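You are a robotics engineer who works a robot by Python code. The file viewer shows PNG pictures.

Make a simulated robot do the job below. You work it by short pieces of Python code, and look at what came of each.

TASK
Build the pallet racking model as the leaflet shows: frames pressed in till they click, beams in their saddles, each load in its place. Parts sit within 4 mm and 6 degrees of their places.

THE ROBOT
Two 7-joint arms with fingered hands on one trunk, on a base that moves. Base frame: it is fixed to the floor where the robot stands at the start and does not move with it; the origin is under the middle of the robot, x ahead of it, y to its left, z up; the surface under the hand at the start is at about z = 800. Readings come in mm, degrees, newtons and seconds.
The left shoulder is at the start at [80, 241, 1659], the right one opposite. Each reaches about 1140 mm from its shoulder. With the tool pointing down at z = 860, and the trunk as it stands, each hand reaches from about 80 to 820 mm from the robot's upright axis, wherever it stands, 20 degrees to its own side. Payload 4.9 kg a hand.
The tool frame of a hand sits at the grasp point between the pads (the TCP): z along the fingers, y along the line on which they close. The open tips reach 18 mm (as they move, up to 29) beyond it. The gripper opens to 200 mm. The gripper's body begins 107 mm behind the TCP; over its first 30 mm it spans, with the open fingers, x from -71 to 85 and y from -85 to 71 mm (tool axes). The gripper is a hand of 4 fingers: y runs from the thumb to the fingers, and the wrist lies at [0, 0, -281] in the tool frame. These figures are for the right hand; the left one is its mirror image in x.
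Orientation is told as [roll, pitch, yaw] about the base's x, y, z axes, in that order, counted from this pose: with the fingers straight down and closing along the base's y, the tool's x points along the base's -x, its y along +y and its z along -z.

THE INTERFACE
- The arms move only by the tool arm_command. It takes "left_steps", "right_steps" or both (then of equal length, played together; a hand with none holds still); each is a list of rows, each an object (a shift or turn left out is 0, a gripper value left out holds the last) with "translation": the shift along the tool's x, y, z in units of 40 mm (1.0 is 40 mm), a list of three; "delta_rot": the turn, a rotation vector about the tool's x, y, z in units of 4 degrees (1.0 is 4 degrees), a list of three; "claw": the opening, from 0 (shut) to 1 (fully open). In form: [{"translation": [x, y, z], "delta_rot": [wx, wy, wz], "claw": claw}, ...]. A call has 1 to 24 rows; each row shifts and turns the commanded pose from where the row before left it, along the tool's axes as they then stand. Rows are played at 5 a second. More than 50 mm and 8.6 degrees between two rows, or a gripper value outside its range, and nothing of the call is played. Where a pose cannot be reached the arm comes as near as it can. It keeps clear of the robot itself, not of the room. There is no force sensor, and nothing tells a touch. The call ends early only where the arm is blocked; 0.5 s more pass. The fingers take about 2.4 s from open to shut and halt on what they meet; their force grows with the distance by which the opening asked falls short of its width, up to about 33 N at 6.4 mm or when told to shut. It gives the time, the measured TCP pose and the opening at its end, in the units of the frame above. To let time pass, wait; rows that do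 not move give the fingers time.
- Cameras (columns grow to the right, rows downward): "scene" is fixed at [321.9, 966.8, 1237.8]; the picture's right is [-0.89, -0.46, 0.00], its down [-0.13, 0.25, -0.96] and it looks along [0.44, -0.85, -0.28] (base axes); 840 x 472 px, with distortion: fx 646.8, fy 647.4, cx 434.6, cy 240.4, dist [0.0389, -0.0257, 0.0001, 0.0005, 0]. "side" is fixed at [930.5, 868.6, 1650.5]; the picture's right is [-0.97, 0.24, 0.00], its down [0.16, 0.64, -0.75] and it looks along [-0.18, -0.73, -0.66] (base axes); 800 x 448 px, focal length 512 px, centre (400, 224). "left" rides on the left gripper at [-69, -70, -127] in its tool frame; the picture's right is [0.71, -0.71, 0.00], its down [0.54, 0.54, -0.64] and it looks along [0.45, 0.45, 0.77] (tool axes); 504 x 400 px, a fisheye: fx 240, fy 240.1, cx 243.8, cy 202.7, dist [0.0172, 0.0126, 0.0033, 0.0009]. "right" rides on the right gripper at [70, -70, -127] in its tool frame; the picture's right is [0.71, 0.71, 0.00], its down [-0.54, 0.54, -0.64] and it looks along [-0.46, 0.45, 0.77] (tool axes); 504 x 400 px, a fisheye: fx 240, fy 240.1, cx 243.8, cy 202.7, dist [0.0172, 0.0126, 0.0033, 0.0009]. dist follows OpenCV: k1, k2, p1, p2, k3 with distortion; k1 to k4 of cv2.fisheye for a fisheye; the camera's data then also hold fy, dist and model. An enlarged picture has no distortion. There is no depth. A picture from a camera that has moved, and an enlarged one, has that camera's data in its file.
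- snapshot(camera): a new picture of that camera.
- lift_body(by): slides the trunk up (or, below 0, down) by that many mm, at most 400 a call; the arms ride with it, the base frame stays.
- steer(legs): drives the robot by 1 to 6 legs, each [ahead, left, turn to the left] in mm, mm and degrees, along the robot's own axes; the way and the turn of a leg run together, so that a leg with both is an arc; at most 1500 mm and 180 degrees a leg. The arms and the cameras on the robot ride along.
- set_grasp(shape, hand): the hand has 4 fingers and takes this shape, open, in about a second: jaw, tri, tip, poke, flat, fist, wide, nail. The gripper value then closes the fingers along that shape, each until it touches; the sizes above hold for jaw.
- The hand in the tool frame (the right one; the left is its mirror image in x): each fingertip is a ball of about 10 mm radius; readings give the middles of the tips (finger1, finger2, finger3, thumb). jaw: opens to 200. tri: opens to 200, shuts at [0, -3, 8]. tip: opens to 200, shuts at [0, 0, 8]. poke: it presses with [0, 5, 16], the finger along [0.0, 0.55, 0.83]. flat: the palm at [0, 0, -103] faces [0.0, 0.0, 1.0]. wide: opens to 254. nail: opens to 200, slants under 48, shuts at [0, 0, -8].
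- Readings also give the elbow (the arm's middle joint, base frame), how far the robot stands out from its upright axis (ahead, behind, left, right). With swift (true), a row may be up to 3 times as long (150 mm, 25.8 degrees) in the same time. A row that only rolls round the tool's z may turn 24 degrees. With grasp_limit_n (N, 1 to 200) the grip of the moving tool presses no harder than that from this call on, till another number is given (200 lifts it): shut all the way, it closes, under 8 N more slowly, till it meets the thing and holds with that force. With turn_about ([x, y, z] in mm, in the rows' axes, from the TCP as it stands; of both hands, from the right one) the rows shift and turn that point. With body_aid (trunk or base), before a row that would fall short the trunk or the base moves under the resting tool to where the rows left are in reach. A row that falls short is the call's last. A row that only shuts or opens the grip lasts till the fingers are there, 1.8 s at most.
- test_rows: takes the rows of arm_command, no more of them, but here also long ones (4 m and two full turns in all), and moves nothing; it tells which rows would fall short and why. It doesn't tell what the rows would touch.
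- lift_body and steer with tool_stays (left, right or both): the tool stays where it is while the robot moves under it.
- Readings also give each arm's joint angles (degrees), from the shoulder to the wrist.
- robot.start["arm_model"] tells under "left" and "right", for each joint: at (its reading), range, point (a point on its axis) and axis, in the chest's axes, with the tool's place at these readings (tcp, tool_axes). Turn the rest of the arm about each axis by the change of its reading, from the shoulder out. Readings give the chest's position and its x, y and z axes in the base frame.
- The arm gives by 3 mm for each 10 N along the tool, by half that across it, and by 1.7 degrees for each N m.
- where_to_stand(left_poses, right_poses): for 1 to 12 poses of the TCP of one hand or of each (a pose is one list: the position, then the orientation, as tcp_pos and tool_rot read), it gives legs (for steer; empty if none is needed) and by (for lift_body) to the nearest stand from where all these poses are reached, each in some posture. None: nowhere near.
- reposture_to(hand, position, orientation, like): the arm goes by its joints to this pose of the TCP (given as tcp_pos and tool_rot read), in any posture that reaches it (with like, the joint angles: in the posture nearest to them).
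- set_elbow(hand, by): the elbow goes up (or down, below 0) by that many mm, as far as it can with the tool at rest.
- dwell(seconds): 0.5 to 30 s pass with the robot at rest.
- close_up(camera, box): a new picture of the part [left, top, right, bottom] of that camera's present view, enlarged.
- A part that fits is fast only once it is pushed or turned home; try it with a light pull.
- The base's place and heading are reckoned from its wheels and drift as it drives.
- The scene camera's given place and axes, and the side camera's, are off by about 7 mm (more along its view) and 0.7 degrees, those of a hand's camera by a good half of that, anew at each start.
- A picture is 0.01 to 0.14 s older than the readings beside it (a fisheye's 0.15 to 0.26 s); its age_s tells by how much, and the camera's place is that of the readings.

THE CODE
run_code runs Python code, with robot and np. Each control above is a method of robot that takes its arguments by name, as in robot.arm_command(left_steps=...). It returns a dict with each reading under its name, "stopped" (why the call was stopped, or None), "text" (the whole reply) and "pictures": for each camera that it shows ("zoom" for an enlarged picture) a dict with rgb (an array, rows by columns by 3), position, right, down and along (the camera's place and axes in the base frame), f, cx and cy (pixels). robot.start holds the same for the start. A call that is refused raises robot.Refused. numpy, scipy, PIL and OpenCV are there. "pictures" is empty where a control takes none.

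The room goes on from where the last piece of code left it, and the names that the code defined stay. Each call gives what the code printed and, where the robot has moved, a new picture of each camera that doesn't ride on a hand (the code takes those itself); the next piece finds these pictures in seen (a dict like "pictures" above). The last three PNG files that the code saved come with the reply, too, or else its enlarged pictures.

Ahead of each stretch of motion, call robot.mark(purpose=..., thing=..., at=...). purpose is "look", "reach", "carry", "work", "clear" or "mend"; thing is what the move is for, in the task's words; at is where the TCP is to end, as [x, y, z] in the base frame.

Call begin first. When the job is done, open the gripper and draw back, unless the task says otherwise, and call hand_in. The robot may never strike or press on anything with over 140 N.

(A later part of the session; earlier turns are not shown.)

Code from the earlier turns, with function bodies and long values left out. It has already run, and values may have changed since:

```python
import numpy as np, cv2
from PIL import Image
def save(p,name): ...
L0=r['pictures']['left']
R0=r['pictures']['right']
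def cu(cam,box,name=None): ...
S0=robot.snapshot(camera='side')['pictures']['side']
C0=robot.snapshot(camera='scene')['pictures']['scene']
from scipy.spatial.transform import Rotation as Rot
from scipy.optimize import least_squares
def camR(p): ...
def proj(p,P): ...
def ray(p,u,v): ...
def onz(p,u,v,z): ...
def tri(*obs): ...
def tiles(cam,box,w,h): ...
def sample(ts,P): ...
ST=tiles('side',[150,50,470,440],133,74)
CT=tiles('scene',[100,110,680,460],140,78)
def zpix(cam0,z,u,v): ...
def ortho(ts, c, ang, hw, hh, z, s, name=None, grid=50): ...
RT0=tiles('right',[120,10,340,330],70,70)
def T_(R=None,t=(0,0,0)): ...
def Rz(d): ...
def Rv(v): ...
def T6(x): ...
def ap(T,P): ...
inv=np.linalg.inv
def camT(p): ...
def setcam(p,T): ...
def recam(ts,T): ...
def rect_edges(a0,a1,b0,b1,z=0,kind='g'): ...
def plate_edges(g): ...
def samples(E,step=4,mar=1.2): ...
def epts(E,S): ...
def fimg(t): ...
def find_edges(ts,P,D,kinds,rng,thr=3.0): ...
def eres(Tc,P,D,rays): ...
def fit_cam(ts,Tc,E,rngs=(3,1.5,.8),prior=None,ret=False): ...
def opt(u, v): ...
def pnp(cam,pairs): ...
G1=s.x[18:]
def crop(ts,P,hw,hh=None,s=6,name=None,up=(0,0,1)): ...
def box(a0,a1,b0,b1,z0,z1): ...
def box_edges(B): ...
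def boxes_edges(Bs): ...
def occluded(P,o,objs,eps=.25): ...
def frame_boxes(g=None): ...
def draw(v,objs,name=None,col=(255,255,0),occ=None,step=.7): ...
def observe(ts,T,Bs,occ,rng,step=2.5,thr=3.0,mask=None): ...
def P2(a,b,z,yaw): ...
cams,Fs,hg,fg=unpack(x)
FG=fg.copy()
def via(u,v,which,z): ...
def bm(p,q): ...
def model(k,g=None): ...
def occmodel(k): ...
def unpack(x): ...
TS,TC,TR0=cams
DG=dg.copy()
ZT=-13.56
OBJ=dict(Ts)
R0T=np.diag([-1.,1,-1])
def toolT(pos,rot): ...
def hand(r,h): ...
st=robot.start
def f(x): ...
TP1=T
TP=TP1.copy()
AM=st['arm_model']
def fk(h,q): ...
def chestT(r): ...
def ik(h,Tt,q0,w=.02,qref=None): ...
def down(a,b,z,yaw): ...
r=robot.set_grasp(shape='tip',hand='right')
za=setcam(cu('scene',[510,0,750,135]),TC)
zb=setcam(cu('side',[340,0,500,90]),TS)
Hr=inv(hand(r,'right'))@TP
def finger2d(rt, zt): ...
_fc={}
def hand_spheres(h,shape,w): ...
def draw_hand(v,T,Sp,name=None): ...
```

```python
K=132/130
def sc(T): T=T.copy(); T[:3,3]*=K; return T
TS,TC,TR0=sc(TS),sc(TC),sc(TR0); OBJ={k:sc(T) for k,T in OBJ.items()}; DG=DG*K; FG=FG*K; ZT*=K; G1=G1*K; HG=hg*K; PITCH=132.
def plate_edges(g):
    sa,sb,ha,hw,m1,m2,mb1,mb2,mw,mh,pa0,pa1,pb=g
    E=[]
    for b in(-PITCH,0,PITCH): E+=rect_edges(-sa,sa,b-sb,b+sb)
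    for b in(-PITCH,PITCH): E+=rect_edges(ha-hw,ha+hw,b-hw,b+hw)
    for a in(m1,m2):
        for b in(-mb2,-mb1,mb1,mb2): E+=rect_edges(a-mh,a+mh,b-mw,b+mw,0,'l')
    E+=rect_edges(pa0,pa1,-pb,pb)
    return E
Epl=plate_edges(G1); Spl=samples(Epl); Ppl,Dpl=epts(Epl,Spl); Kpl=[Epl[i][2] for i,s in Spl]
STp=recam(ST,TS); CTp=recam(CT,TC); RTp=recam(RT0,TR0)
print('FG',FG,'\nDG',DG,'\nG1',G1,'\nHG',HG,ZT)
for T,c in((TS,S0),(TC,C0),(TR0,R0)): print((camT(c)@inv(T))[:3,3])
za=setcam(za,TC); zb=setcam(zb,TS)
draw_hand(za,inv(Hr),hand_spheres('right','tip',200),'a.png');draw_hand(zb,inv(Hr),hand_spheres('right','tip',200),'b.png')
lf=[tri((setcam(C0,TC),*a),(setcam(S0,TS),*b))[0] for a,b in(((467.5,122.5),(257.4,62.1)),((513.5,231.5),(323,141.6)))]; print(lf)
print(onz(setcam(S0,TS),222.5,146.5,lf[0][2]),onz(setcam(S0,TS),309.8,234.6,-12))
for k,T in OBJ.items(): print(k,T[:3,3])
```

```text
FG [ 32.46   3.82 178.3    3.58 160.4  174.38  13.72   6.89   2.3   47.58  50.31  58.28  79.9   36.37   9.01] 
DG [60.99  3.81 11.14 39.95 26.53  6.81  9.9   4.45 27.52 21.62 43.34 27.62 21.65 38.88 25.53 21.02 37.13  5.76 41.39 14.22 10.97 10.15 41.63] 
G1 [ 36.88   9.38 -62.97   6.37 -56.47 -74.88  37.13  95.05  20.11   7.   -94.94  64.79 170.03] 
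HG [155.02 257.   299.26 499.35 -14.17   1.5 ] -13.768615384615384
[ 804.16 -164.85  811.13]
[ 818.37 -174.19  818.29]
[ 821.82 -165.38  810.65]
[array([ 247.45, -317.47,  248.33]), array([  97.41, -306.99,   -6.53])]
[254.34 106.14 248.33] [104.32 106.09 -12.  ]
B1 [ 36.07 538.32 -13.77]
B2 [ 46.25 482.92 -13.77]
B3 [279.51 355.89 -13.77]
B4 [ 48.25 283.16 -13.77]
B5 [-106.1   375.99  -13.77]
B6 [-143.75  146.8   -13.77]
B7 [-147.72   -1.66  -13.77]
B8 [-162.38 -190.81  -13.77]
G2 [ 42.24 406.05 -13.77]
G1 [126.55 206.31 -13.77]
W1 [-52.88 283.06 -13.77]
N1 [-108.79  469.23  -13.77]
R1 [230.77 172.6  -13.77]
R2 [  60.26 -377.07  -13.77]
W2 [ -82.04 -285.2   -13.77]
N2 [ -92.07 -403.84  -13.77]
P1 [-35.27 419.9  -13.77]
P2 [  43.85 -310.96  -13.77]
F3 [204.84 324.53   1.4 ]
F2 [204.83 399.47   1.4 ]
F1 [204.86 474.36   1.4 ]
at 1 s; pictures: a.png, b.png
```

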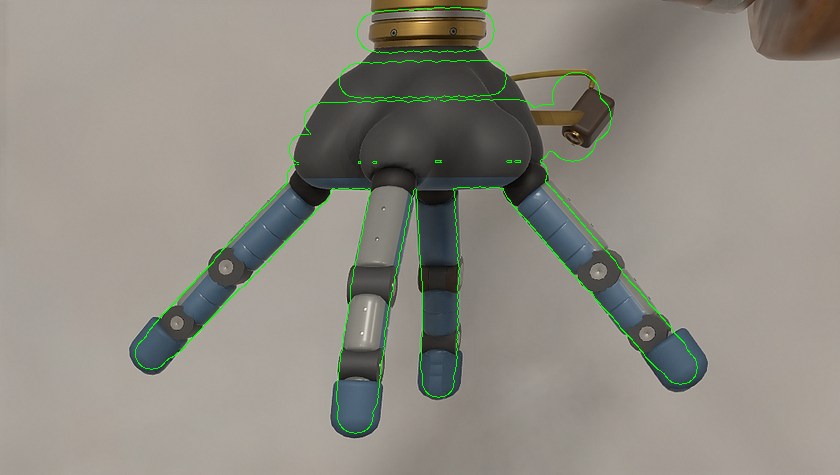

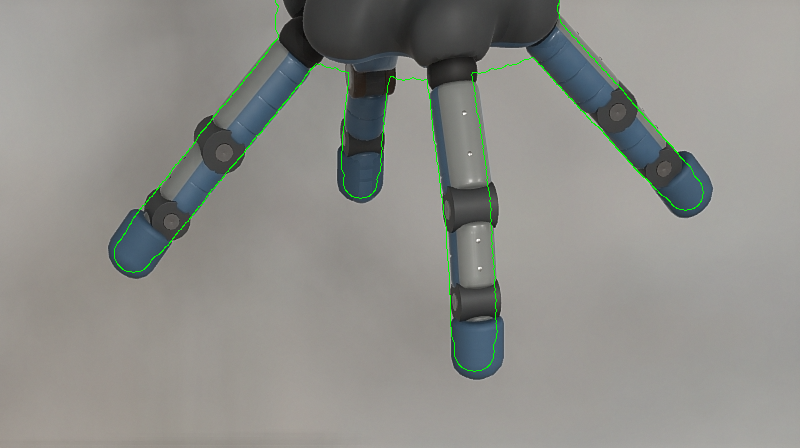

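```python
def colmodel(k):
    if k[0]=='F': return frame_boxes()+[box(-29,29,-1.5,1.5,3,125)]
    if k[0]=='R': return model(k)+[box(-24.5,24.5,-21.2,21.2,9.9,42.5)]
    if k[0]=='W': return model(k)[:4]+[box(-27.5,27.5,-21.6,21.6,9.9,37.3)]
    return model(k)
ang=np.degrees(np.arctan2(250.5-100,248.3+10))
LEAF=T_(Rot.from_euler('y',ang,degrees=True).as_matrix(),(100,0,-10))
STATIC={'table':(np.eye(4),[box(-184,322,-579,579,-45,ZT)]),'plate':(np.eye(4),[box(G1[10],G1[11],-G1[12],G1[12],ZT,0)]),'holder':(np.eye(4),[box(*HG)]),
 'leaflet':(LEAF,[box(-2,5,-318,107,0,300)]),'leafbase':(np.eye(4),[box(103,292,-310,110,ZT,-10),box(250,292,-230,30,ZT,230)]),'wall':(np.eye(4),[box(-1200,400,-700,-608,-800,1500),box(345,400,-700,1500,-800,1500)]),
 'table2':(np.eye(4),[box(-145,400,630,1500,-45,ZT),box(-60,400,700,1500,-45,90)])}
def sdist(P,T,Bs):
    p=ap(inv(T),P); d=np.full(len(P),1e9)
    for B in Bs:
        q=np.abs(p-(B[0]+B[1])/2)-(B[1]-B[0])/2; d=np.minimum(d,np.linalg.norm(np.maximum(q,0),axis=1)+np.minimum(q.max(1),0))
    return d
def world(objs=None,skip=()):
    objs=OBJ if objs is None else objs
    W={k:(T,colmodel(k)) for k,T in objs.items() if k not in skip}; W.update({k:v for k,v in STATIC.items() if k not in skip}); return W
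def clear(T,Sp,W,top=3):
    P=ap(T,Sp[:,:3]); out=[]
    for k,(To,Bs) in W.items():
        d=sdist(P,To,Bs)-Sp[:,3]; i=d.argmin(); out.append((round(float(d[i]),1),k,float(Sp[i,4])))
    return sorted(out)[:top]
ZF=1.4; ZB1=ZF+FG[10]; ZB2=ZB1+FG[12]; ZL1=ZB1+DG[2]; ZL2=ZB2+DG[2]; UA=FG[0]
RACK={'F1':P2(0,132,ZF,0),'F2':P2(0,0,ZF,0),'F3':P2(0,-132,ZF,0)}
def Rx(d): return Rv([d,0,0])
def Ry(d): return Rv([0,d,0])
def grip(p,yaw,lean=(0,0)):
    # tip centres' middle at p; lean about a, b
    R=Rx(lean[0])@Ry(lean[1])@Rz(yaw)@R0T; return T_(R,np.array(p,float)-R@[0,0,8])
print('lower beam',[(dz,clear(grip((32.5,66,ZB1+10.5+dz),-135),hand_spheres('left','jaw',20),world(RACK),1)) for dz in(0,4,7,10)])
for k,top in(('W1',37.3),('N1',43.3),('R1',42.5)):
    for off in(0,11,15,18):
        print(k,off,[(th,clear(grip((0,95-off,ZL1+top-4),90,(-th,0)),hand_spheres('left','tip',54),world(RACK),1)[0][0]) for th in(0,5,10,15,20)])
```

```text
lower beam [(0, [(-6.1, 'F1', 4.0)]), (4, [(-2.4, 'F1', 4.0)]), (7, [(0.6, 'F1', 4.0)]), (10, [(3.6, 'F1', 4.0)])]
W1 0 [(0, -14.8), (5, -13.5), (10, -13.1), (15, -10.6), (20, -7.7)]
W1 11 [(0, -10.3), (5, -10.4), (10, -8.8), (15, -6.5), (20, -3.2)]
W1 15 [(0, -8.8), (5, -8.4), (10, -7.0), (15, -4.5), (20, -1.5)]
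W1 18 [(0, -6.2), (5, -6.1), (10, -5.2), (15, -2.7), (20, 0.1)]
N1 0 [(0, -14.2), (5, -12.2), (10, -10.2), (15, -7.1), (20, -2.8)]
N1 11 [(0, -7.0), (5, -6.2), (10, -3.8), (15, -1.3), (20, 2.1)]
N1 15 [(0, -4.6), (5, -3.9), (10, -1.8), (15, 0.7), (20, 4.1)]
N1 18 [(0, -2.2), (5, -1.7), (10, -0.3), (15, 2.2), (20, 5.2)]
R1 0 [(0, -14.8), (5, -13.0), (10, -11.0), (15, -7.9), (20, -3.6)]
R1 11 [(0, -7.8), (5, -6.7), (10, -4.5), (15, -2.0), (20, 1.4)]
R1 15 [(0, -5.1), (5, -4.5), (10, -2.4), (15, 0.1), (20, 3.3)]
R1 18 [(0, -2.9), (5, -2.4), (10, -1.0), (15, 1.5), (20, 4.5)]
at 1 s; pictures: none, as the robot has not moved
```

```python
from scipy.spatial.transform import Slerp
LAST=r; CMD={h:hand(r,h) for h in('left','right')}; CLAW={'left':200.,'right':200.}; SHAPE={'left':'jaw','right':'tip'}
def angle(Ta,Tb): return np.degrees(Rot.from_matrix(Ta[:3,:3].T@Tb[:3,:3]).magnitude())
def plan(T0,w0,wps,acc=16):
    """wps: (T, opening or None, mm per row, blend radius); base or plate frame alike"""
    Ts=[T0]+[w[0] for w in wps]; ws=[w0]
    for w in wps: ws.append(ws[-1] if w[1] is None else w[1])
    n=len(wps); V=np.array([np.r_[T[:3,3],i] for i,T in enumerate(Ts)]); Ls=[max(np.linalg.norm(V[i+1,:3]-V[i,:3]),angle(Ts[i],Ts[i+1])*2,1e-3) for i in range(n)]
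    pts=[V[0]]
    for i in range(1,n+1):
        rad=wps[i-1][3] if i<n else 0
        if rad>0:
            a=V[i]+(V[i-1]-V[i])*min(rad/Ls[i-1],.5 if i>1 else 1); b=V[i]+(V[i+1]-V[i])*min(rad/Ls[i],.5 if i<n-1 else 1)
            pts+=list(np.linspace(pts[-1],a,40)[1:])+[(1-t)**2*a+2*t*(1-t)*V[i]+t*t*b for t in np.linspace(0,1,40)[1:]]
        else: pts+=list(np.linspace(pts[-1],V[i],60)[1:])
    pts=np.array(pts); u=np.clip(pts[:,3],0,n); sl=Slerp(np.arange(n+1),Rot.from_matrix([T[:3,:3] for T in Ts])); Rs=sl(u)
    dr=np.degrees((Rs[:-1].inv()*Rs[1:]).as_rotvec()); dp=np.linalg.norm(np.diff(pts[:,:3],axis=0),axis=1)
    ds=np.maximum(np.maximum(dp,np.linalg.norm(dr,axis=1)*46/8.2),1e-6)
    seg=np.minimum((u[:-1]+u[1:])//2,n-1).astype(int); vm=np.array([wps[i][2] for i in seg],float)
    v=np.r_[vm[0],np.minimum(vm[:-1],vm[1:]),vm[-1]]; v[0]=min(v[0],4); v[-1]=min(v[-1],3)
    for i in range(1,n):
        if wps[i-1][3]==0:
            j=np.argmin(np.abs(u-i)); v[j]=min(v[j],6)
    for i in range(len(ds)): v[i+1]=min(v[i+1],np.sqrt(v[i]**2+2*acc*ds[i]))
    for i in range(len(ds))[::-1]: v[i]=min(v[i],np.sqrt(v[i+1]**2+2*acc*ds[i]))
    t=np.r_[0,np.cumsum(2*ds/(v[:-1]+v[1:]))]; N=max(1,int(np.ceil(t[-1]))); tt=np.linspace(0,t[-1],N+1)[1:]
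    Q=np.stack([np.interp(tt,t,pts[:,k]) for k in range(4)],1); uu=np.clip(Q[:,3],0,n)
    return [(T_(R,p),w) for R,p,w in zip(sl(uu).as_matrix(),Q[:,:3],np.interp(uu,np.arange(n+1),ws))]
def cmdP(h): return inv(TP)@CMD[h]
def nowP(h): return inv(TP)@hand(LAST,h)
def mkrows(T0,path,TPm):
    rows=[]; T=T0
    for Tn,w in path:
        Tn=TPm@Tn; D=inv(T)@Tn
        rows.append({'translation':(D[:3,3]/40).tolist(),'delta_rot':(np.degrees(Rot.from_matrix(D[:3,:3]).as_rotvec())/4).tolist(),'claw':float(np.clip(w/200,0,1))}); T=Tn
    return rows
def status(hs=('left','right')):
    for h in hs:
        T=nowP(h); D=inv(cmdP(h))@T
        print(h,'tcp',T[:3,3],'rpy',Rot.from_matrix(T[:3,:3]@R0T).as_euler('xyz',degrees=True),'err',T[:3,3]-cmdP(h)[:3,3],np.degrees(Rot.from_matrix(D[:3,:3]).as_rotvec()),'w',LAST[h+'_grip_width'],'q',np.round(LAST[h+'_joint angles']).tolist(),'elbow',ap(inv(TP),LAST[h+'_elbow']).round(0))
def run(left=None,right=None,quiet=False,**kw):
    global LAST
    P={h:list(p) for h,p in(('left',left),('right',right)) if p}; N=max(len(p) for p in P.values())
    for h in P: P[h]+=[P[h][-1]]*(N-len(P[h]))
    k=int(np.ceil(N/24)); cuts=[0]+[min(N,24*(i+1)) for i in range(k)]
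    for a,b in zip(cuts[:-1],cuts[1:]):
        LAST=robot.arm_command(**{h+'_steps':mkrows(CMD[h],P[h][a:b],TP) for h in P},**kw)
        if LAST['stopped']:
            print('STOPPED',LAST['stopped']); print(LAST['text'])
            for h in P: CMD[h]=hand(LAST,h)
            raise RuntimeError('stopped')
        for h in P: CMD[h]=TP@P[h][b-1][0]; CLAW[h]=P[h][b-1][1]
    if not quiet: print('t',LAST['time'],'rows',N); status(P.keys())
def go(h,wps,**k): return plan(cmdP(h),CLAW[h],wps,**k)
def test(h,path):
    rows=mkrows(CMD[h],path,TP); out=[]
    if len(rows)>24:
        idx=np.unique(np.linspace(0,len(path)-1,24).round().astype(int)); rows=mkrows(CMD[h],[path[i] for i in idx],TP)
    print(robot.test_rows(**{h+'_steps':rows})['text'])
def mark(purpose,thing,T): robot.mark(purpose=purpose,thing=thing,at=[round(float(v),1) for v in (TP@T)[:3,3]])
# stand now and stand to come, in the plate's frame
xy=LAST['robot x, y, heading']; B0=inv(TP)@P2(xy[0],xy[1],0,xy[2]); B1=P2(-552,140,B0[2,3]-170,0)
print(B0[:3,3],Rot.from_matrix(B0[:3,:3]).as_euler('xyz',degrees=True))
GL=grip((204.8,324.5,235),-135); GR=grip((-150,-330,215),0)
pre=lambda G:B0@inv(B1)@G
pl=go('left',[(pre(GL),60,46,0)]); pr=go('right',[(pre(GR),None,46,0)]); print(len(pl),len(pr),pre(GL)[:3,3],pre(GR)[:3,3],cmdP('right')[:3,3])
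test('left',pl); test('right',pr)
for h,G in(('left',GL),('right',GR)):
    q,e=ik(h,inv(chestT(LAST))@TP@pre(G),LAST[h+'_joint angles']); print(q,e,ap(inv(TP)@chestT(LAST),fk(h,q)[1][3]))
```

```text
[-832.59   16.99 -811.09] [-0.03  0.17 10.6 ]
19 8 [-119.31  338.94  410.69] [-347.66 -369.69  392.1 ] [-194.9  -216.43  310.12]
every row is in reach
left fingertips at the last pose, as now bent (base frame): [[677.0, 107.0, 1218.0], [833.0, 108.0, 1218.0], [833.0, 263.0, 1218.0], [677.0, 263.0, 1218.0]]
every row is in reach
right fingertips at the last pose, as now bent (base frame): [[259.0, -470.0, 1216.0], [402.0, -361.0, 1196.0], [547.0, -470.0, 1217.0], [403.0, -580.0, 1197.0]]
[  32.74   56.35  -67.51   83.51   52.67 -104.7    -5.99] 0.013856562999712229 [-491.17  503.28  611.86]
[  90.87   95.01 -120.52  131.01   72.78  -63.96  -47.31] 0.005341382560423704 [-596.5  -638.55  866.03]
at 1 s; pictures: scene, side
```

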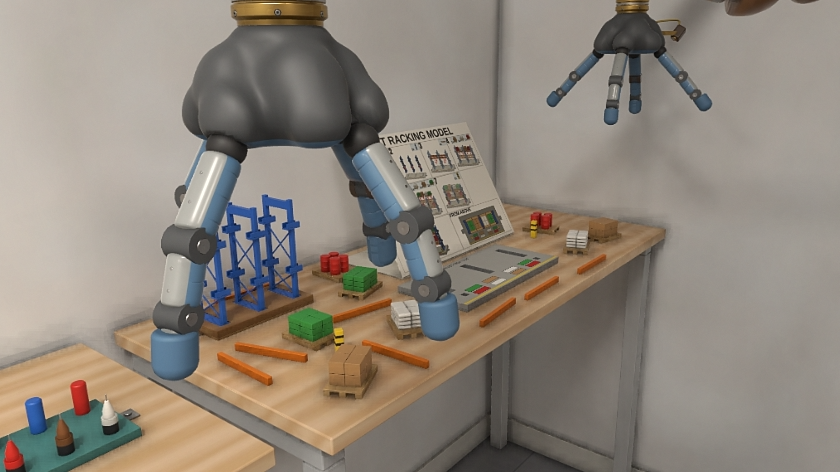

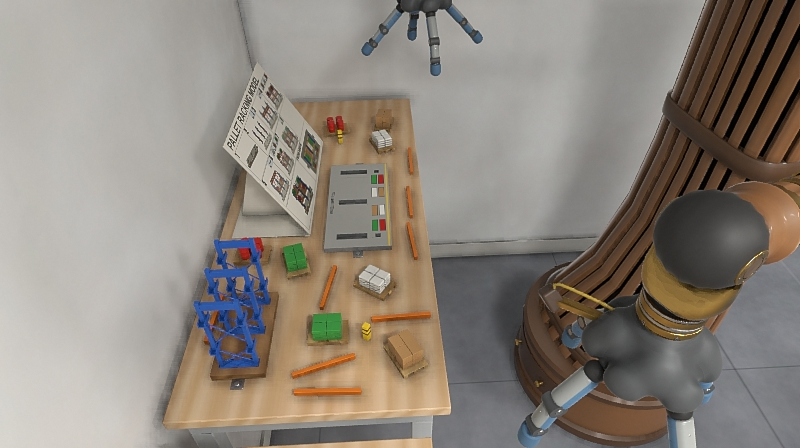

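```python
B1=P2(-552,180,B0[2,3]-170,0)
GL=grip((204.8,324.5,245),-135)
mark('reach','frame',GL)
run(left=go('left',[(pre(GL),60,46,0)]))
D=inv(P2(B0[0,3],B0[1,3],0,10.6))@P2(-552,180,0,0); th=np.radians(-10.6)
V=np.array([[np.sin(th),-(1-np.cos(th))],[1-np.cos(th),np.sin(th)]])/th; al=np.linalg.solve(V,D[:2,3]); print(D[:2,3],al)
print(LAST['stands out'])
```

```text
t 5.9 rows 19
left tcp [-114.75  297.16  423.03] rpy [  -0.29   -0.24 -124.6 ] err [-2.84 -2.48  2.32] [ 0.2 -0.1  0.2] w 59.2 q [31.0, 60.0, -72.0, 85.0, 58.0, -103.0, 0.0] elbow [-473.  504.  638.]
[305.79 108.62] [294.87 136.59]
[828.0, 300.0, 503.0, 701.0]
at 6 s; pictures: scene, side
```

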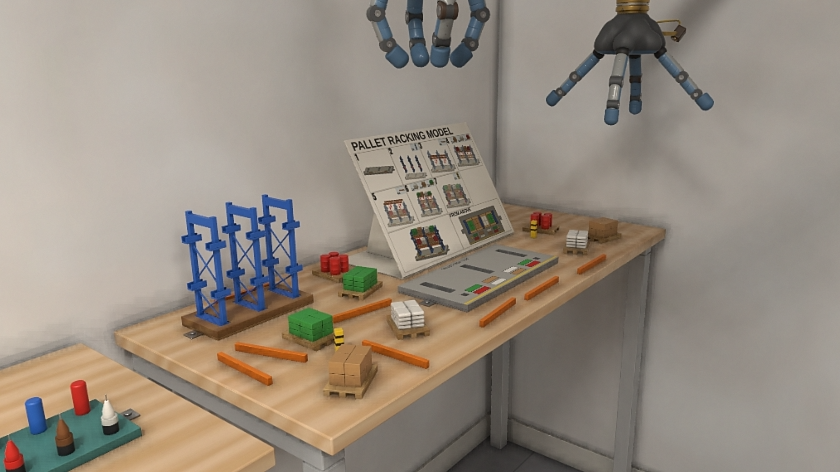

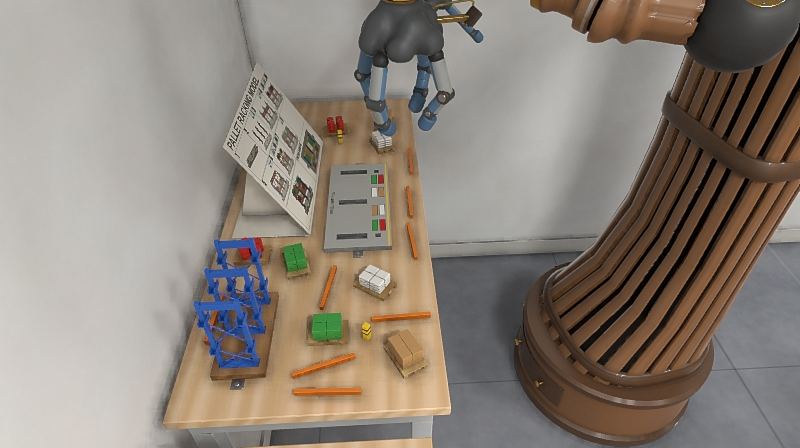

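```python
def sync():
    for h in('left','right'): CMD[h]=hand(LAST,h)
sync()
print(LAST['left_fingertips'])
za=setcam(cu('scene',[355,0,500,80]),TC); zb=setcam(cu('side',[340,0,500,145]),TS); save(za,'a.png'); save(zb,'b.png')
L1=robot.snapshot(camera='left')['pictures']['left']; save(L1,'c.png')
for h,c in(('left',L1),('right',robot.snapshot(camera='right')['pictures']['right'])): print(inv(hand(LAST,h))@camT(c))
print((inv(hand(st,'left'))@camT(L0)).round(4).tolist(),(inv(hand(st,'right'))@camT(R0)).round(4).tolist())
```

```text
[[-39.0, -0.1, 7.7], [0.1, 38.7, 7.9], [38.9, -0.4, 8.2], [0.1, -39.8, 8.0]]
[[   0.71    0.54    0.46  -68.86]
 [  -0.71    0.54    0.46  -69.27]
 [  -0.     -0.64    0.76 -126.54]
 [   0.      0.      0.      1.  ]]
[[   0.71   -0.54   -0.45   70.2 ]
 [   0.71    0.54    0.45  -69.68]
 [   0.     -0.64    0.77 -126.72]
 [   0.      0.      0.      1.  ]]
[[0.7072, 0.5426, 0.4533, -70.0775], [-0.707, 0.5421, 0.4541, -70.4], [0.0007, -0.6416, 0.767, -127.5225], [0.0, 0.0, 0.0, 1.0]] [[0.7081, -0.5393, -0.4557, 68.5007], [0.7061, 0.5432, 0.4543, -70.096], [0.0025, -0.6435, 0.7655, -128.0032], [0.0, 0.0, 0.0, 1.0]]
at 6 s; pictures: a.png, b.png, c.png
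```

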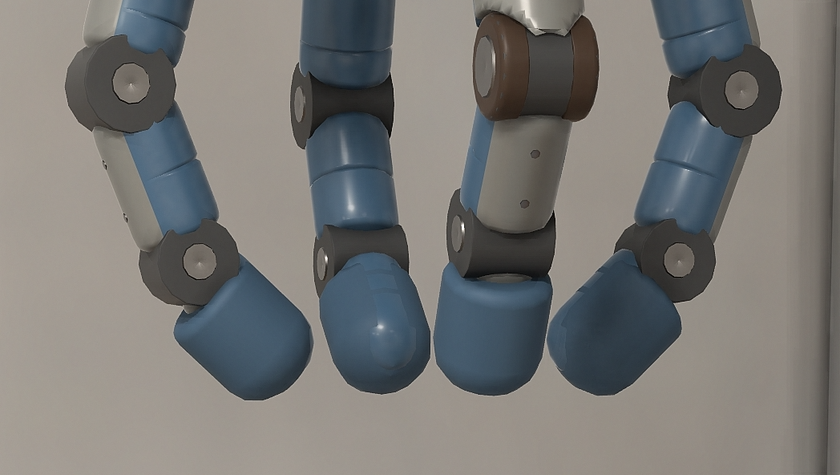

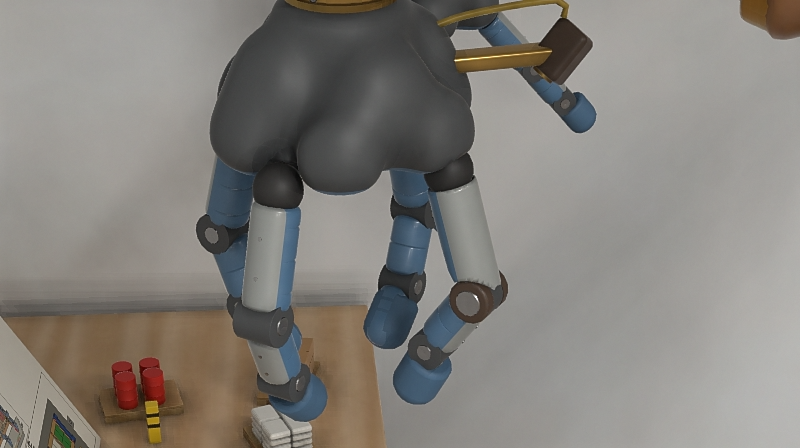

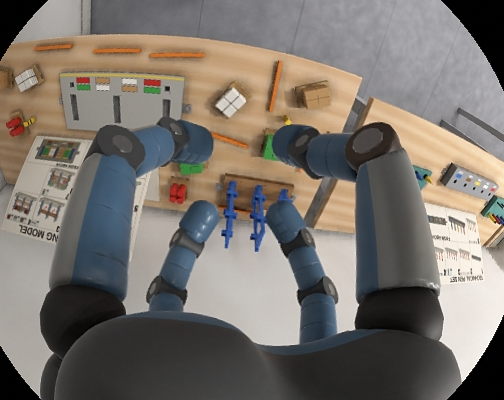

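```python
import time
def spheres_now(h,grow=0):
    Sp=hand_spheres(h,SHAPE[h],LAST[h+'_grip_width']).copy(); Sp[:,3]+=grow; return Sp
HP={}
def handmask(own=None,grow=3):
    L=[]
    for h in('left','right'):
        Sp=spheres_now(h,grow); Sp[Sp[:,4]%1>0,3]+=1.5
        if h==own: Sp=Sp[Sp[:,4]<4.5]
        L.append(np.c_[ap(nowP(h),Sp[:,:3]),Sp[:,3]])
        e=ap(inv(TP),LAST[h+'_elbow']); w=ap(nowP(h),[0,0,-281])
        if h!=own: L.append(np.c_[np.linspace(w,e,14),np.linspace(55,80,14)])
    Sp=np.vstack(L)
    def m(P,ts):
        o=ts[0]['position']; d=o-P; Ln=np.linalg.norm(d,axis=1,keepdims=True); d=d/Ln
        c=Sp[None,:,:3]-P[:,None]; t=np.clip((c*d[:,None]).sum(2),0,Ln); dist=np.linalg.norm(c-t[...,None]*d[:,None],axis=2)
        return ~(dist<Sp[None,:,3]).any(1)
    return m
NOM={'left':T_(np.array([[.7071,.5417,.4545],[-.7071,.5417,.4545],[0,-.6428,.766]]),(-69.5,-69.8,-127.2)),'right':T_(np.array([[.7071,-.5417,-.4545],[.7071,.5417,.4545],[0,-.6428,.766]]),(69.5,-69.8,-127.2))}
for h in NOM: NOM[h][:3,:3]=Rot.from_matrix(NOM[h][:3,:3]).as_matrix()
HE={h:NOM[h].copy() for h in NOM}
def mixT(A,B,w=.5):
    D=inv(A)@B; return A@T_(Rot.from_rotvec(Rot.from_matrix(D[:3,:3]).as_rotvec()*w).as_matrix(),D[:3,3]*w)
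def cover(cam,base,P,w=None):
    H,W=base['rgb'].shape[:2]; w,hh={'side':(133,74),'scene':(140,78)}.get(cam,(84,84))
    uv=proj(base,P); q=(P-base['position'])@camR(base).T; ok=(uv[:,0]>4)&(uv[:,0]<W-4)&(uv[:,1]>4)&(uv[:,1]<H-4)&(q[:,2]>.35*np.linalg.norm(q,axis=1)); uv=uv[ok]; out=[]
    while len(uv) and len(out)<22:
        x0=uv[:,0].min()-6; col=uv[uv[:,0]<x0+w-6]; y0=col[:,1].min()-6; inb=(uv[:,0]<x0+w-6)&(uv[:,1]<y0+hh-6)
        c=(uv[inb].min(0)+uv[inb].max(0))/2; x0=int(np.clip(c[0]-w/2,0,W-w)); y0=int(np.clip(c[1]-hh/2,0,H-hh))
        out.append(cu(cam,[x0,y0,x0+w,y0+hh])); uv=uv[~inb]
    return out
VIEWS=[]; EPOCH=0
def fit_pts(ts,Tc,P,D,kinds,rngs,prior=1e-2,ret=False):
    c=P.mean(0); T0=Tc; x=np.zeros(6); mk=lambda x:T_(t=c)@T6(x)@T_(t=-c)@T0
    for rng in rngs:
        idx,rays=find_edges(recam(ts,mk(x)),P,D,kinds,rng)
        s=least_squares(lambda x:np.r_[eres(mk(x),P[idx],D[idx],rays),x*prior],x,loss='cauchy',f_scale=max(.1,rng/5)); x=s.x
    return mk(x),np.median(np.abs(s.fun[:-6])),idx,rays
def coarse_shift(ts,Tc,P,D,R=14,z=0):
    # best shift of the model in the plane, by edge strength in a top view
    lo=P.min(0)-R-8; hi=P.max(0)+R+8; s=2; c=(lo+hi)/2; hh,hw=(hi-lo)[:2]/2
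    im=np.array(ortho(recam(ts,Tc),c,0,hw,hh,z,s,grid=0)).astype(np.float32); im=cv2.GaussianBlur(im,(0,0),1.2)
    ga=np.minimum(np.linalg.norm(np.gradient(im,axis=0),axis=2),8); gb=np.minimum(np.linalg.norm(np.gradient(im,axis=1),axis=2),8)
    v=((c[0]+hh-P[:,0])*s).astype(int); u=((c[1]+hw-P[:,1])*s).astype(int); al=np.abs(D[:,0])>.7; best=(-1,0,0)
    for dv in range(-R*s,R*s+1):
        for du in range(-R*s,R*s+1):
            sc_=gb[v[al]+dv,u[al]+du].sum()+ga[v[~al]+dv,u[~al]+du].sum()
            if sc_>best[0]: best=(sc_,dv,du)
    return T_(t=(best[1]/s,best[2]/s,0))@Tc
def hand_view(h,extra=None,coarse=False,store=True,rngs=(2.5,1.2,.6),objs=None):
    b=robot.snapshot(camera=h)['pictures'][h]; Hb=mixT(hand(LAST,h),camT(b)@inv(NOM[h])); Tc=inv(TP)@Hb@HE[h]; base=setcam(b,Tc)
    occ=[(T,colmodel(k)) for k,T in (OBJ if objs is None else objs).items()]
    vis=~occluded(Ppl+[0,0,.3],Tc[:3,3],occ)&handmask(h)(Ppl,[base]); P,D,Kn=Ppl[vis],Dpl[vis],[k for k,v in zip(Kpl,vis) if v]
    ts=cover(h,base,np.vstack([P]+([] if extra is None else [extra])))
    if len(P)<60: print(h,'plate hardly seen',len(P)); return recam(ts,Tc),None
    T1=coarse_shift(ts,Tc,P,D) if coarse else Tc
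    T1,med,idx,rays=fit_pts(ts,T1,P,D,Kn,rngs)
    Hp=T1@inv(HE[h]); d=Hp[:3,3]-(inv(TP)@Hb)[:3,3]
    print(h,'view',len(ts),'tiles',len(idx),'/',len(P),'med',round(med,3),'tcp by camera - by reading',d,np.degrees(Rot.from_matrix(Hp[:3,:3]@(inv(TP)@Hb)[:3,:3].T).as_rotvec()))
    v=dict(h=h,Hb=Hb,Tc=T1,P=P[idx],D=D[idx],rays=rays,epoch=EPOCH,q=LAST[h+'_joint angles'],med=med)
    if store: VIEWS.append(v)
    return recam(ts,T1),v
t0=time.time(); ts,v=hand_view('left',coarse=True); tr,v2=hand_view('right',coarse=True); print(time.time()-t0)
Hl=nowP('left')
for n,uv in(('A j2',(130,83)),('A j3',(199,262)),('A tip',(265,352)),('D j2',(740,89)),('D j3',(678,259)),('D tip',(597,347))):
    o=ap(inv(Hl),za['position']); d=inv(Hl)[:3,:3]@ray(za,*uv); y=np.sign(o[1])*(0 if 'tip' in n else 10.5); print(n,o+d*(y-o[1])/d[1])
draw_hand(za,Hl,spheres_now('left'),'a.png');draw_hand(zb,Hl,spheres_now('left'),'b.png');
```

```text
left view 2 tiles 527 / 527 med 0.045 tcp by camera - by reading [ 1.46  3.66 -3.92] [-0.01 -0.17  0.23]
right view 4 tiles 611 / 611 med 0.071 tcp by camera - by reading [-5.53 -6.91  3.8 ] [-0.1  -0.02  0.47]
6.122836589813232
A j2 [ 74.29 -10.5  -48.02]
A j3 [ 59.43 -10.5   -9.05]
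A tip [41.42  0.   11.31]
D j2 [-74.36 -10.5  -47.49]
D j3 [-58.76 -10.5   -8.83]
D tip [-41.88   0.    11.34]
at 6 s; pictures: a.png, b.png
```

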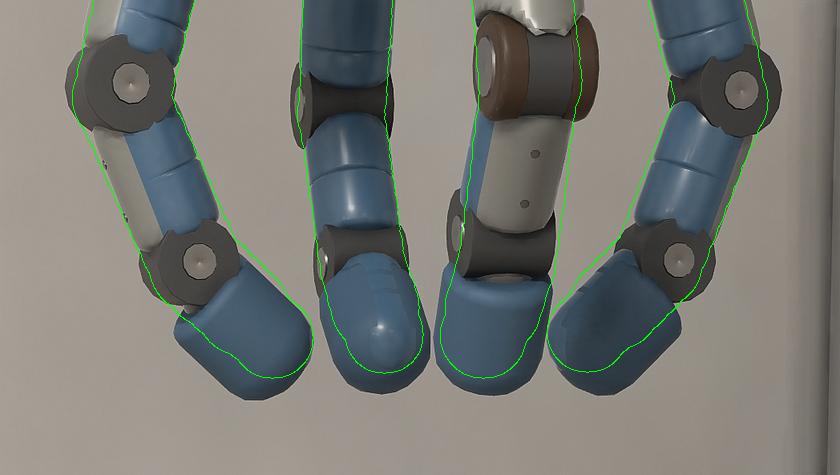

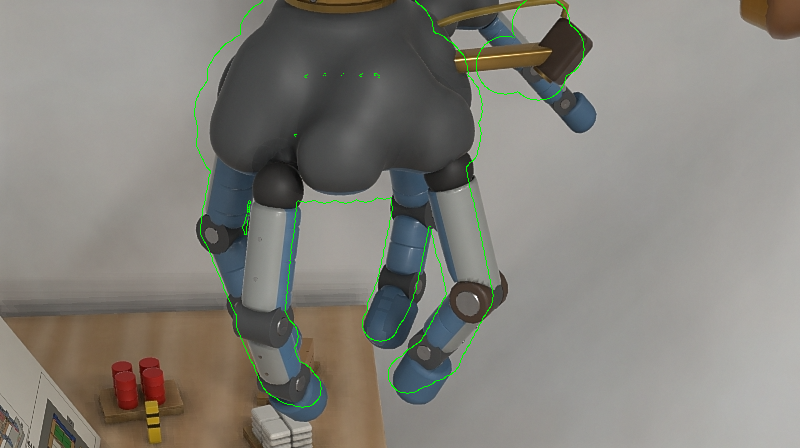

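```python
mark('reach','frame',GL)
LAST=robot.steer(legs=[[float(al[0]),float(al[1]),-10.6]]); print(LAST['text']); sync(); EPOCH=1
status()
xy=LAST['robot x, y, heading']; print((inv(TP)@P2(xy[0],xy[1],0,xy[2]))[:3,3])
ts,v=hand_view('left',coarse=True); tr,v2=hand_view('right',coarse=True)
```

```text
time: 9.3
left_tcp_pos: [1080.3, 113.9, 1234.9]
left_tool_rot: [-0.2, -0.1, -145.7]
left_grip_width: 59.1
left_shape: jaw
left_fingertips: [[-39.0, -0.1, 7.7], [0.1, 38.7, 7.9], [38.9, -0.4, 8.2], [0.1, -39.8, 8.0]]
left_joint angles: [31.2, 60.3, -72.0, 85.3, 57.9, -103.1, 0.4]
left_elbow: [816.8, 432.3, 1448.3]
right_tcp_pos: [818.7, -340.1, 1121.7]
right_tool_rot: [0.1, 0.2, -10.7]
right_grip_width: 199.9
right_shape: tip
right_fingertips: [[145.6, 0.2, -12.9], [0.2, 109.1, 8.0], [-146.3, 0.4, -12.4], [0.2, -110.2, 8.1]]
right_joint angles: [63.2, 81.7, -117.2, 109.2, 71.9, -67.5, -38.4]
right_elbow: [502.4, -555.4, 1574.3]
trunk travel left (down, up): [-676.0, 164.0]
robot x, y, heading: [309.2, 107.3, -10.9]
stands out: [829.0, 300.0, 503.0, 701.0]
chest position: [319.8, 106.6, 1656.8]
chest axes: [[0.9827, -0.1851, -0.0056], [0.1851, 0.9827, 0.0009], [0.0053, -0.0019, 1.0]]
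left tcp [211.91 326.8  420.6 ] rpy [  -0.27   -0.26 -135.2 ] err [0. 0. 0.] [ 0.  0. -0.] w 59.1 q [31.0, 60.0, -72.0, 85.0, 58.0, -103.0, 0.0] elbow [-105.  592.  635.]
right tcp [  37.15 -167.4   308.42] rpy [ 0.04  0.36 -0.2 ] err [0. 0. 0.] [-0.  0.  0.] w 199.9 q [63.0, 82.0, -117.0, 109.0, 72.0, -68.0, -38.0] elbow [-233. -436.  762.]
[-548.46  178.39 -812.05]
left view 2 tiles 575 / 620 med 0.057 tcp by camera - by reading [-7.86  0.47 -1.87] [ 0.07 -0.26  0.35]
right view 7 tiles 620 / 620 med 0.067 tcp by camera - by reading [-12.21  -7.26   4.61] [0.08 0.09 0.63]
at 9 s; pictures: scene, side, 118_zoom.png, 119_zoom.png, 120_zoom.png
```

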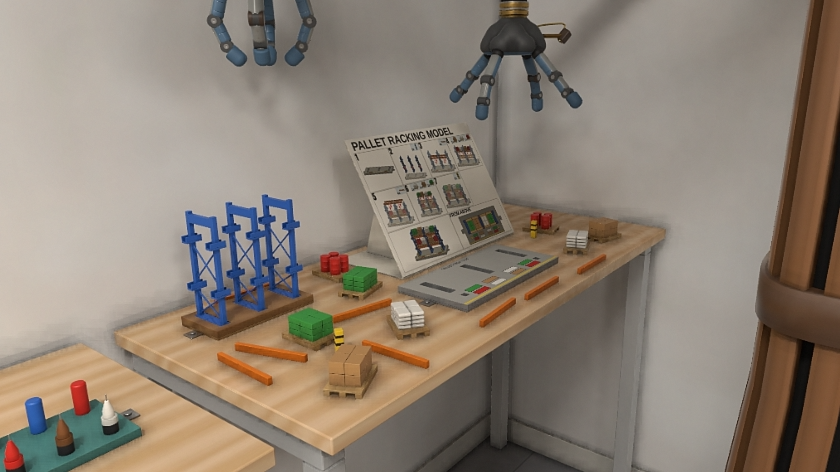

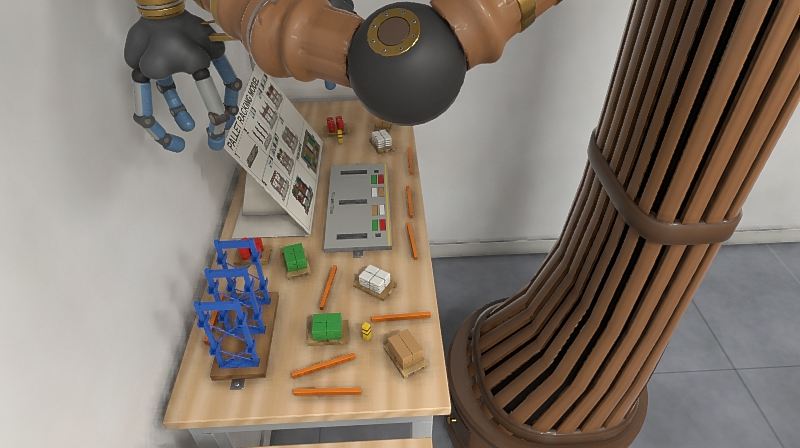

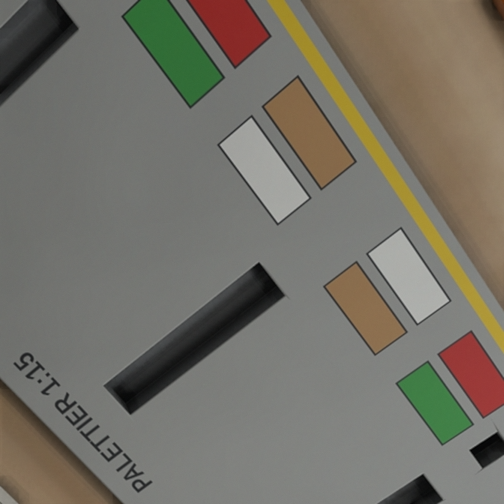

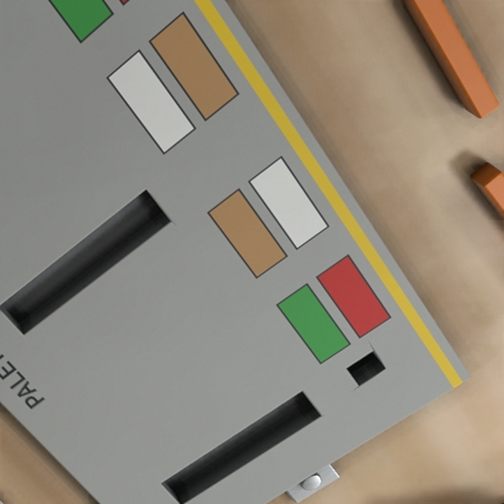

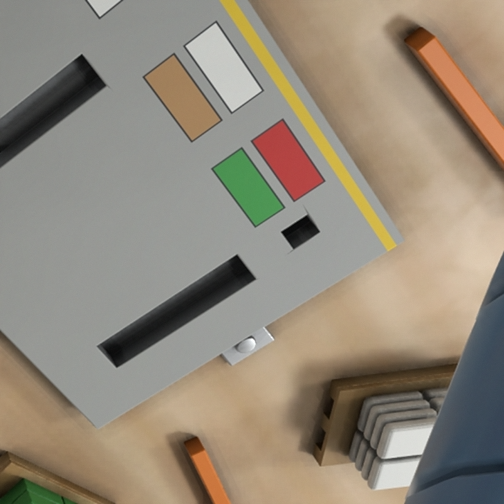

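```python
mark('reach','frame',GL)
LAST=robot.lift_body(by=-170,tool_stays='right'); print(LAST['stopped'],LAST['time'],LAST['chest position'],LAST['stands out']); sync(); status()
FP=np.vstack([ap(OBJ[k],[[a,0,z] for a in(-36,36) for z in(0,60,130,178)]) for k in('F1','F2','F3')])
tl,v=hand_view('left',extra=FP,coarse=True); tr,v2=hand_view('right',coarse=True)
za=setcam(cu('scene',[190,60,340,200]),TC); zb=setcam(cu('side',[140,90,290,250]),TS); save(za,'a.png'); save(zb,'b.png')
z=cu('left',[130,90,370,330],'c.png')
```

```text
None 12.3 [317.6, 106.6, 1487.9] [828.0, 300.0, 503.0, 721.0]
left tcp [210.8 326.8 251.8] rpy [  -0.17   -0.26 -135.2 ] err [0. 0. 0.] [-0. -0. -0.] w 59.1 q [31.0, 60.0, -72.0, 85.0, 58.0, -103.0, 0.0] elbow [-105.  593.  462.]
right tcp [  36.75 -167.98  310.23] rpy [-0.06  0.26 -0.2 ] err [0. 0. 0.] [ 0. -0.  0.] w 199.9 q [66.0, 94.0, -104.0, 118.0, 87.0, -76.0, -38.0] elbow [-248. -454.  696.]
left view 8 tiles 330 / 620 med 0.046 tcp by camera - by reading [-5.62  0.04 -0.45] [ 0.12 -0.23  0.37]
right view 7 tiles 620 / 620 med 0.06 tcp by camera - by reading [-10.67  -7.13   3.64] [0.12 0.03 0.62]
at 12 s; pictures: scene, side, a.png, b.png, c.png
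```

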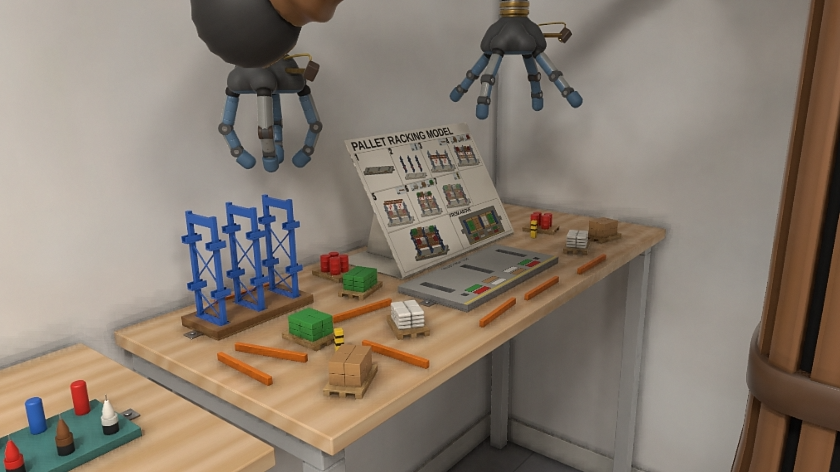

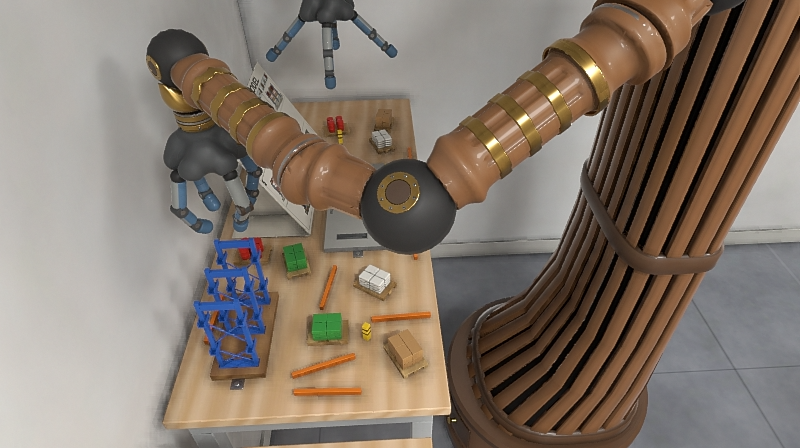

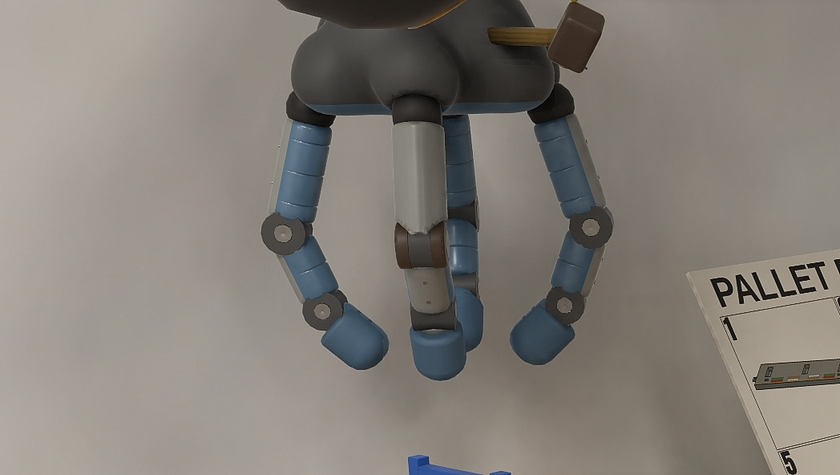

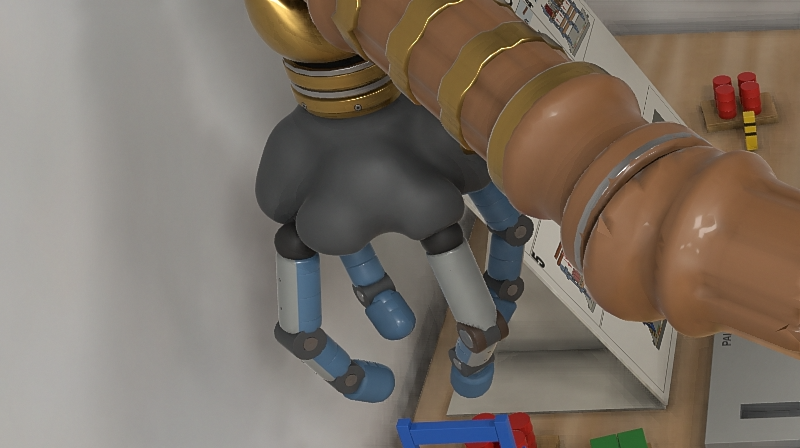

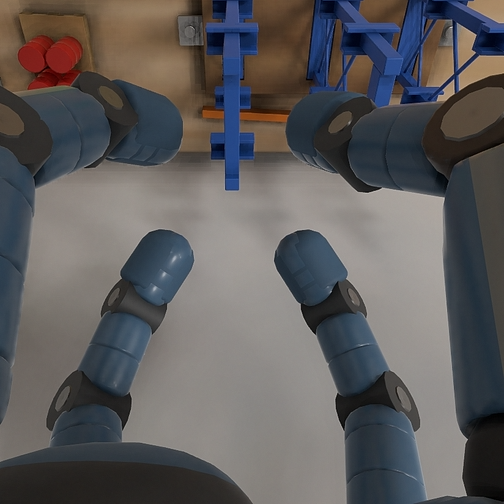

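```python
def disc(v,uv,r=9):
    # refine the centre of a silver joint disc
    im=v['rgb'].astype(float); u,w=uv; return uv
DISC=[]
pairs=[((283,233),(310,342)),((322,311),(351,382)),((590,227),(520,232)),((565,305),(511,290))]
X=[tri((za,*a),(zb,*b)) for a,b in pairs]
for x_,e in X: print(ap(inv(nowP('left')),x_),e)
DISC.append((hand(LAST,'left'),[x_ for x_,e in X],-1,'left'))
zc=setcam(cu('scene',[440,20,595,125]),TC); zd=setcam(cu('side',[260,0,405,95]),TS); save(zc,'a.png'); save(zd,'b.png')
```

```text
[ 67.6  -15.59 -49.42] [0.43, 0.43]
[ 53.2  -16.63 -10.33] [0.47, 0.47]
[-80.18 -16.15 -48.47] [0.04, 0.04]
[-65.17 -14.21  -9.66] [0.27, 0.27]
at 12 s; pictures: a.png, b.png
```

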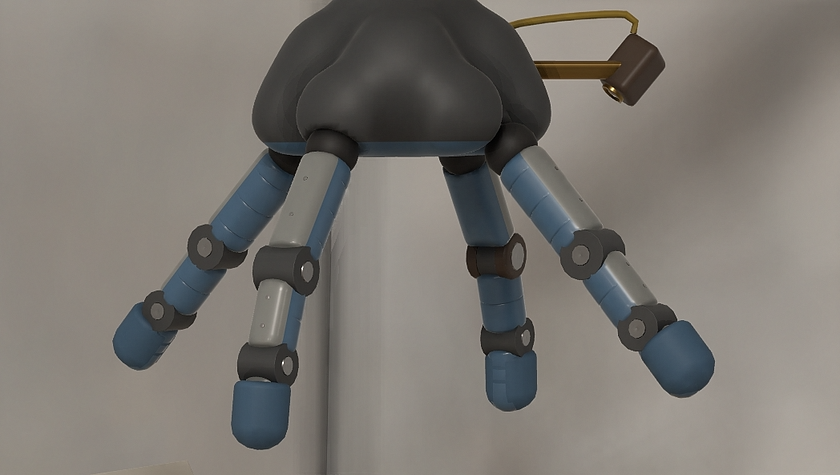

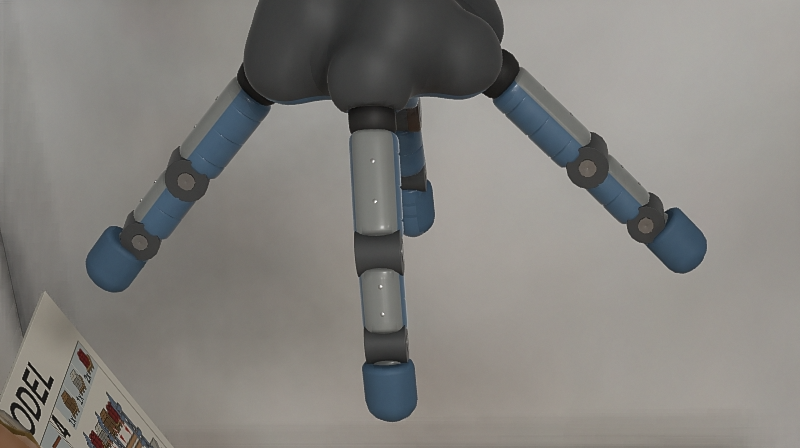

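```python
pairs=[((581,256),(586,168)),((637,328),(645,226)),((205,247),(186,182)),((157,311),(140,242))]
X=[tri((zc,*a),(zd,*b)) for a,b in pairs]
for x_,e in X: print(ap(inv(nowP('right')),x_),e)
DISC.append((hand(LAST,'right'),[x_ for x_,e in X],1,'right'))
TP0=TP.copy(); ZTOUCH=[]
def calib(verbose=True,wd=1.):
    global TP,HE
    V=[v for v in VIEWS if v['epoch']==EPOCH]
    def un(x): return TP0@T6(x[:6]),{'left':NOM['left']@T6(x[6:12]),'right':NOM['right']@T6(x[12:18])},1+x[18]/1000
    def f(x):
        T,he,k=un(x); r=[]
        for v in V:
            A=inv(T)@v['Hb']; Tc=v['Tc'].copy(); Tc[:3,3]*=k; B=Tc@inv(he[v['h']])
            # compare at the plate too, where the camera's pose is known best
            pm=v['P'].mean(0)*k; q=ap(inv(B),pm); dist=np.linalg.norm(q)
            rot=np.degrees(Rot.from_matrix(B[:3,:3]@A[:3,:3].T).as_rotvec())
            r+=[(B[:3,3]-A[:3,3])/(.4+dist*.002),rot/.12]
        for Hb,Xs,sg,h in DISC:
            q=ap(inv(Hb)@T,np.array(Xs)*k); m=q.mean(0); r.append(wd*np.array([m[0]/.6,(m[1]-sg*10.5)/.6,(m[2]-(-29.5 if h=='left' else -42.5))/2]))
        for Hb,pt,z in ZTOUCH: r.append([(ap(inv(T)@Hb,pt)[2]-z*k)/.3])
        r+=[x[6:9]/3,x[9:12]/.35,x[12:15]/3,x[15:18]/.35,[x[18]/5],[(T[2,3]-813.8)/2],Rot.from_matrix(T[:3,:3]).as_euler('xyz',degrees=True)[:2]/.08]
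        return np.concatenate(r)
    s=least_squares(f,np.zeros(19),loss='soft_l1'); TP,HE,k=un(s.x)
    if verbose: print('TP',TP[:3,3],Rot.from_matrix(TP[:3,:3]).as_euler('xyz',degrees=True),'HE',s.x[6:12],s.x[12:18],'scale',round(k,4),'rms',np.sqrt(np.mean(s.fun**2)).round(2),len(V))
    return s
s=calib(); print(s.fun); status()
```

```text
[105.77   9.72 -60.97] [0.07, 0.07]
[134.28  10.29 -30.87] [0.38, 0.38]
[-92.45  12.16 -61.94] [0.32, 0.32]
[-120.63   11.58  -31.75] [0.07, 0.07]
TP [ 819.51 -169.55  812.79] [  0.02   0.   -10.65] HE [ 0.21 -0.02  1.82 -0.08  0.17 -0.12] [-2.77 -3.42 -8.92  0.11  0.43 -0.23] scale 1.0021 rms 0.7 4
[-0.59  0.23 -0.51 -0.22 -0.16  0.02 -0.81 -0.31  0.49 -0.12  0.27  0.24  0.66 -0.15  0.2   0.26  0.09  0.16  0.58 -0.2  -0.37  0.22 -0.15  0.13 -0.1   0.33
  0.37  0.15  0.64 -2.06  0.07 -0.01  0.61 -0.22  0.48 -0.34 -0.92 -1.14 -2.97  0.33  1.24 -0.65  0.43 -0.51  0.29  0.02]
left tcp [203.24 327.06 253.18] rpy [  -0.08   -0.12 -135.05] err [0. 0. 0.] [ 0. -0. -0.] w 59.1 q [31.0, 60.0, -72.0, 85.0, 58.0, -103.0, 0.0] elbow [-114.  593.  462.]
right tcp [  30.32 -168.22  310.78] rpy [-0.02  0.1  -0.05] err [0. 0. 0.] [ 0. -0.  0.] w 199.9 q [66.0, 94.0, -104.0, 118.0, 87.0, -76.0, -38.0] elbow [-255. -455.  696.]
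at 12 s; pictures: none, as the robot has not moved
```

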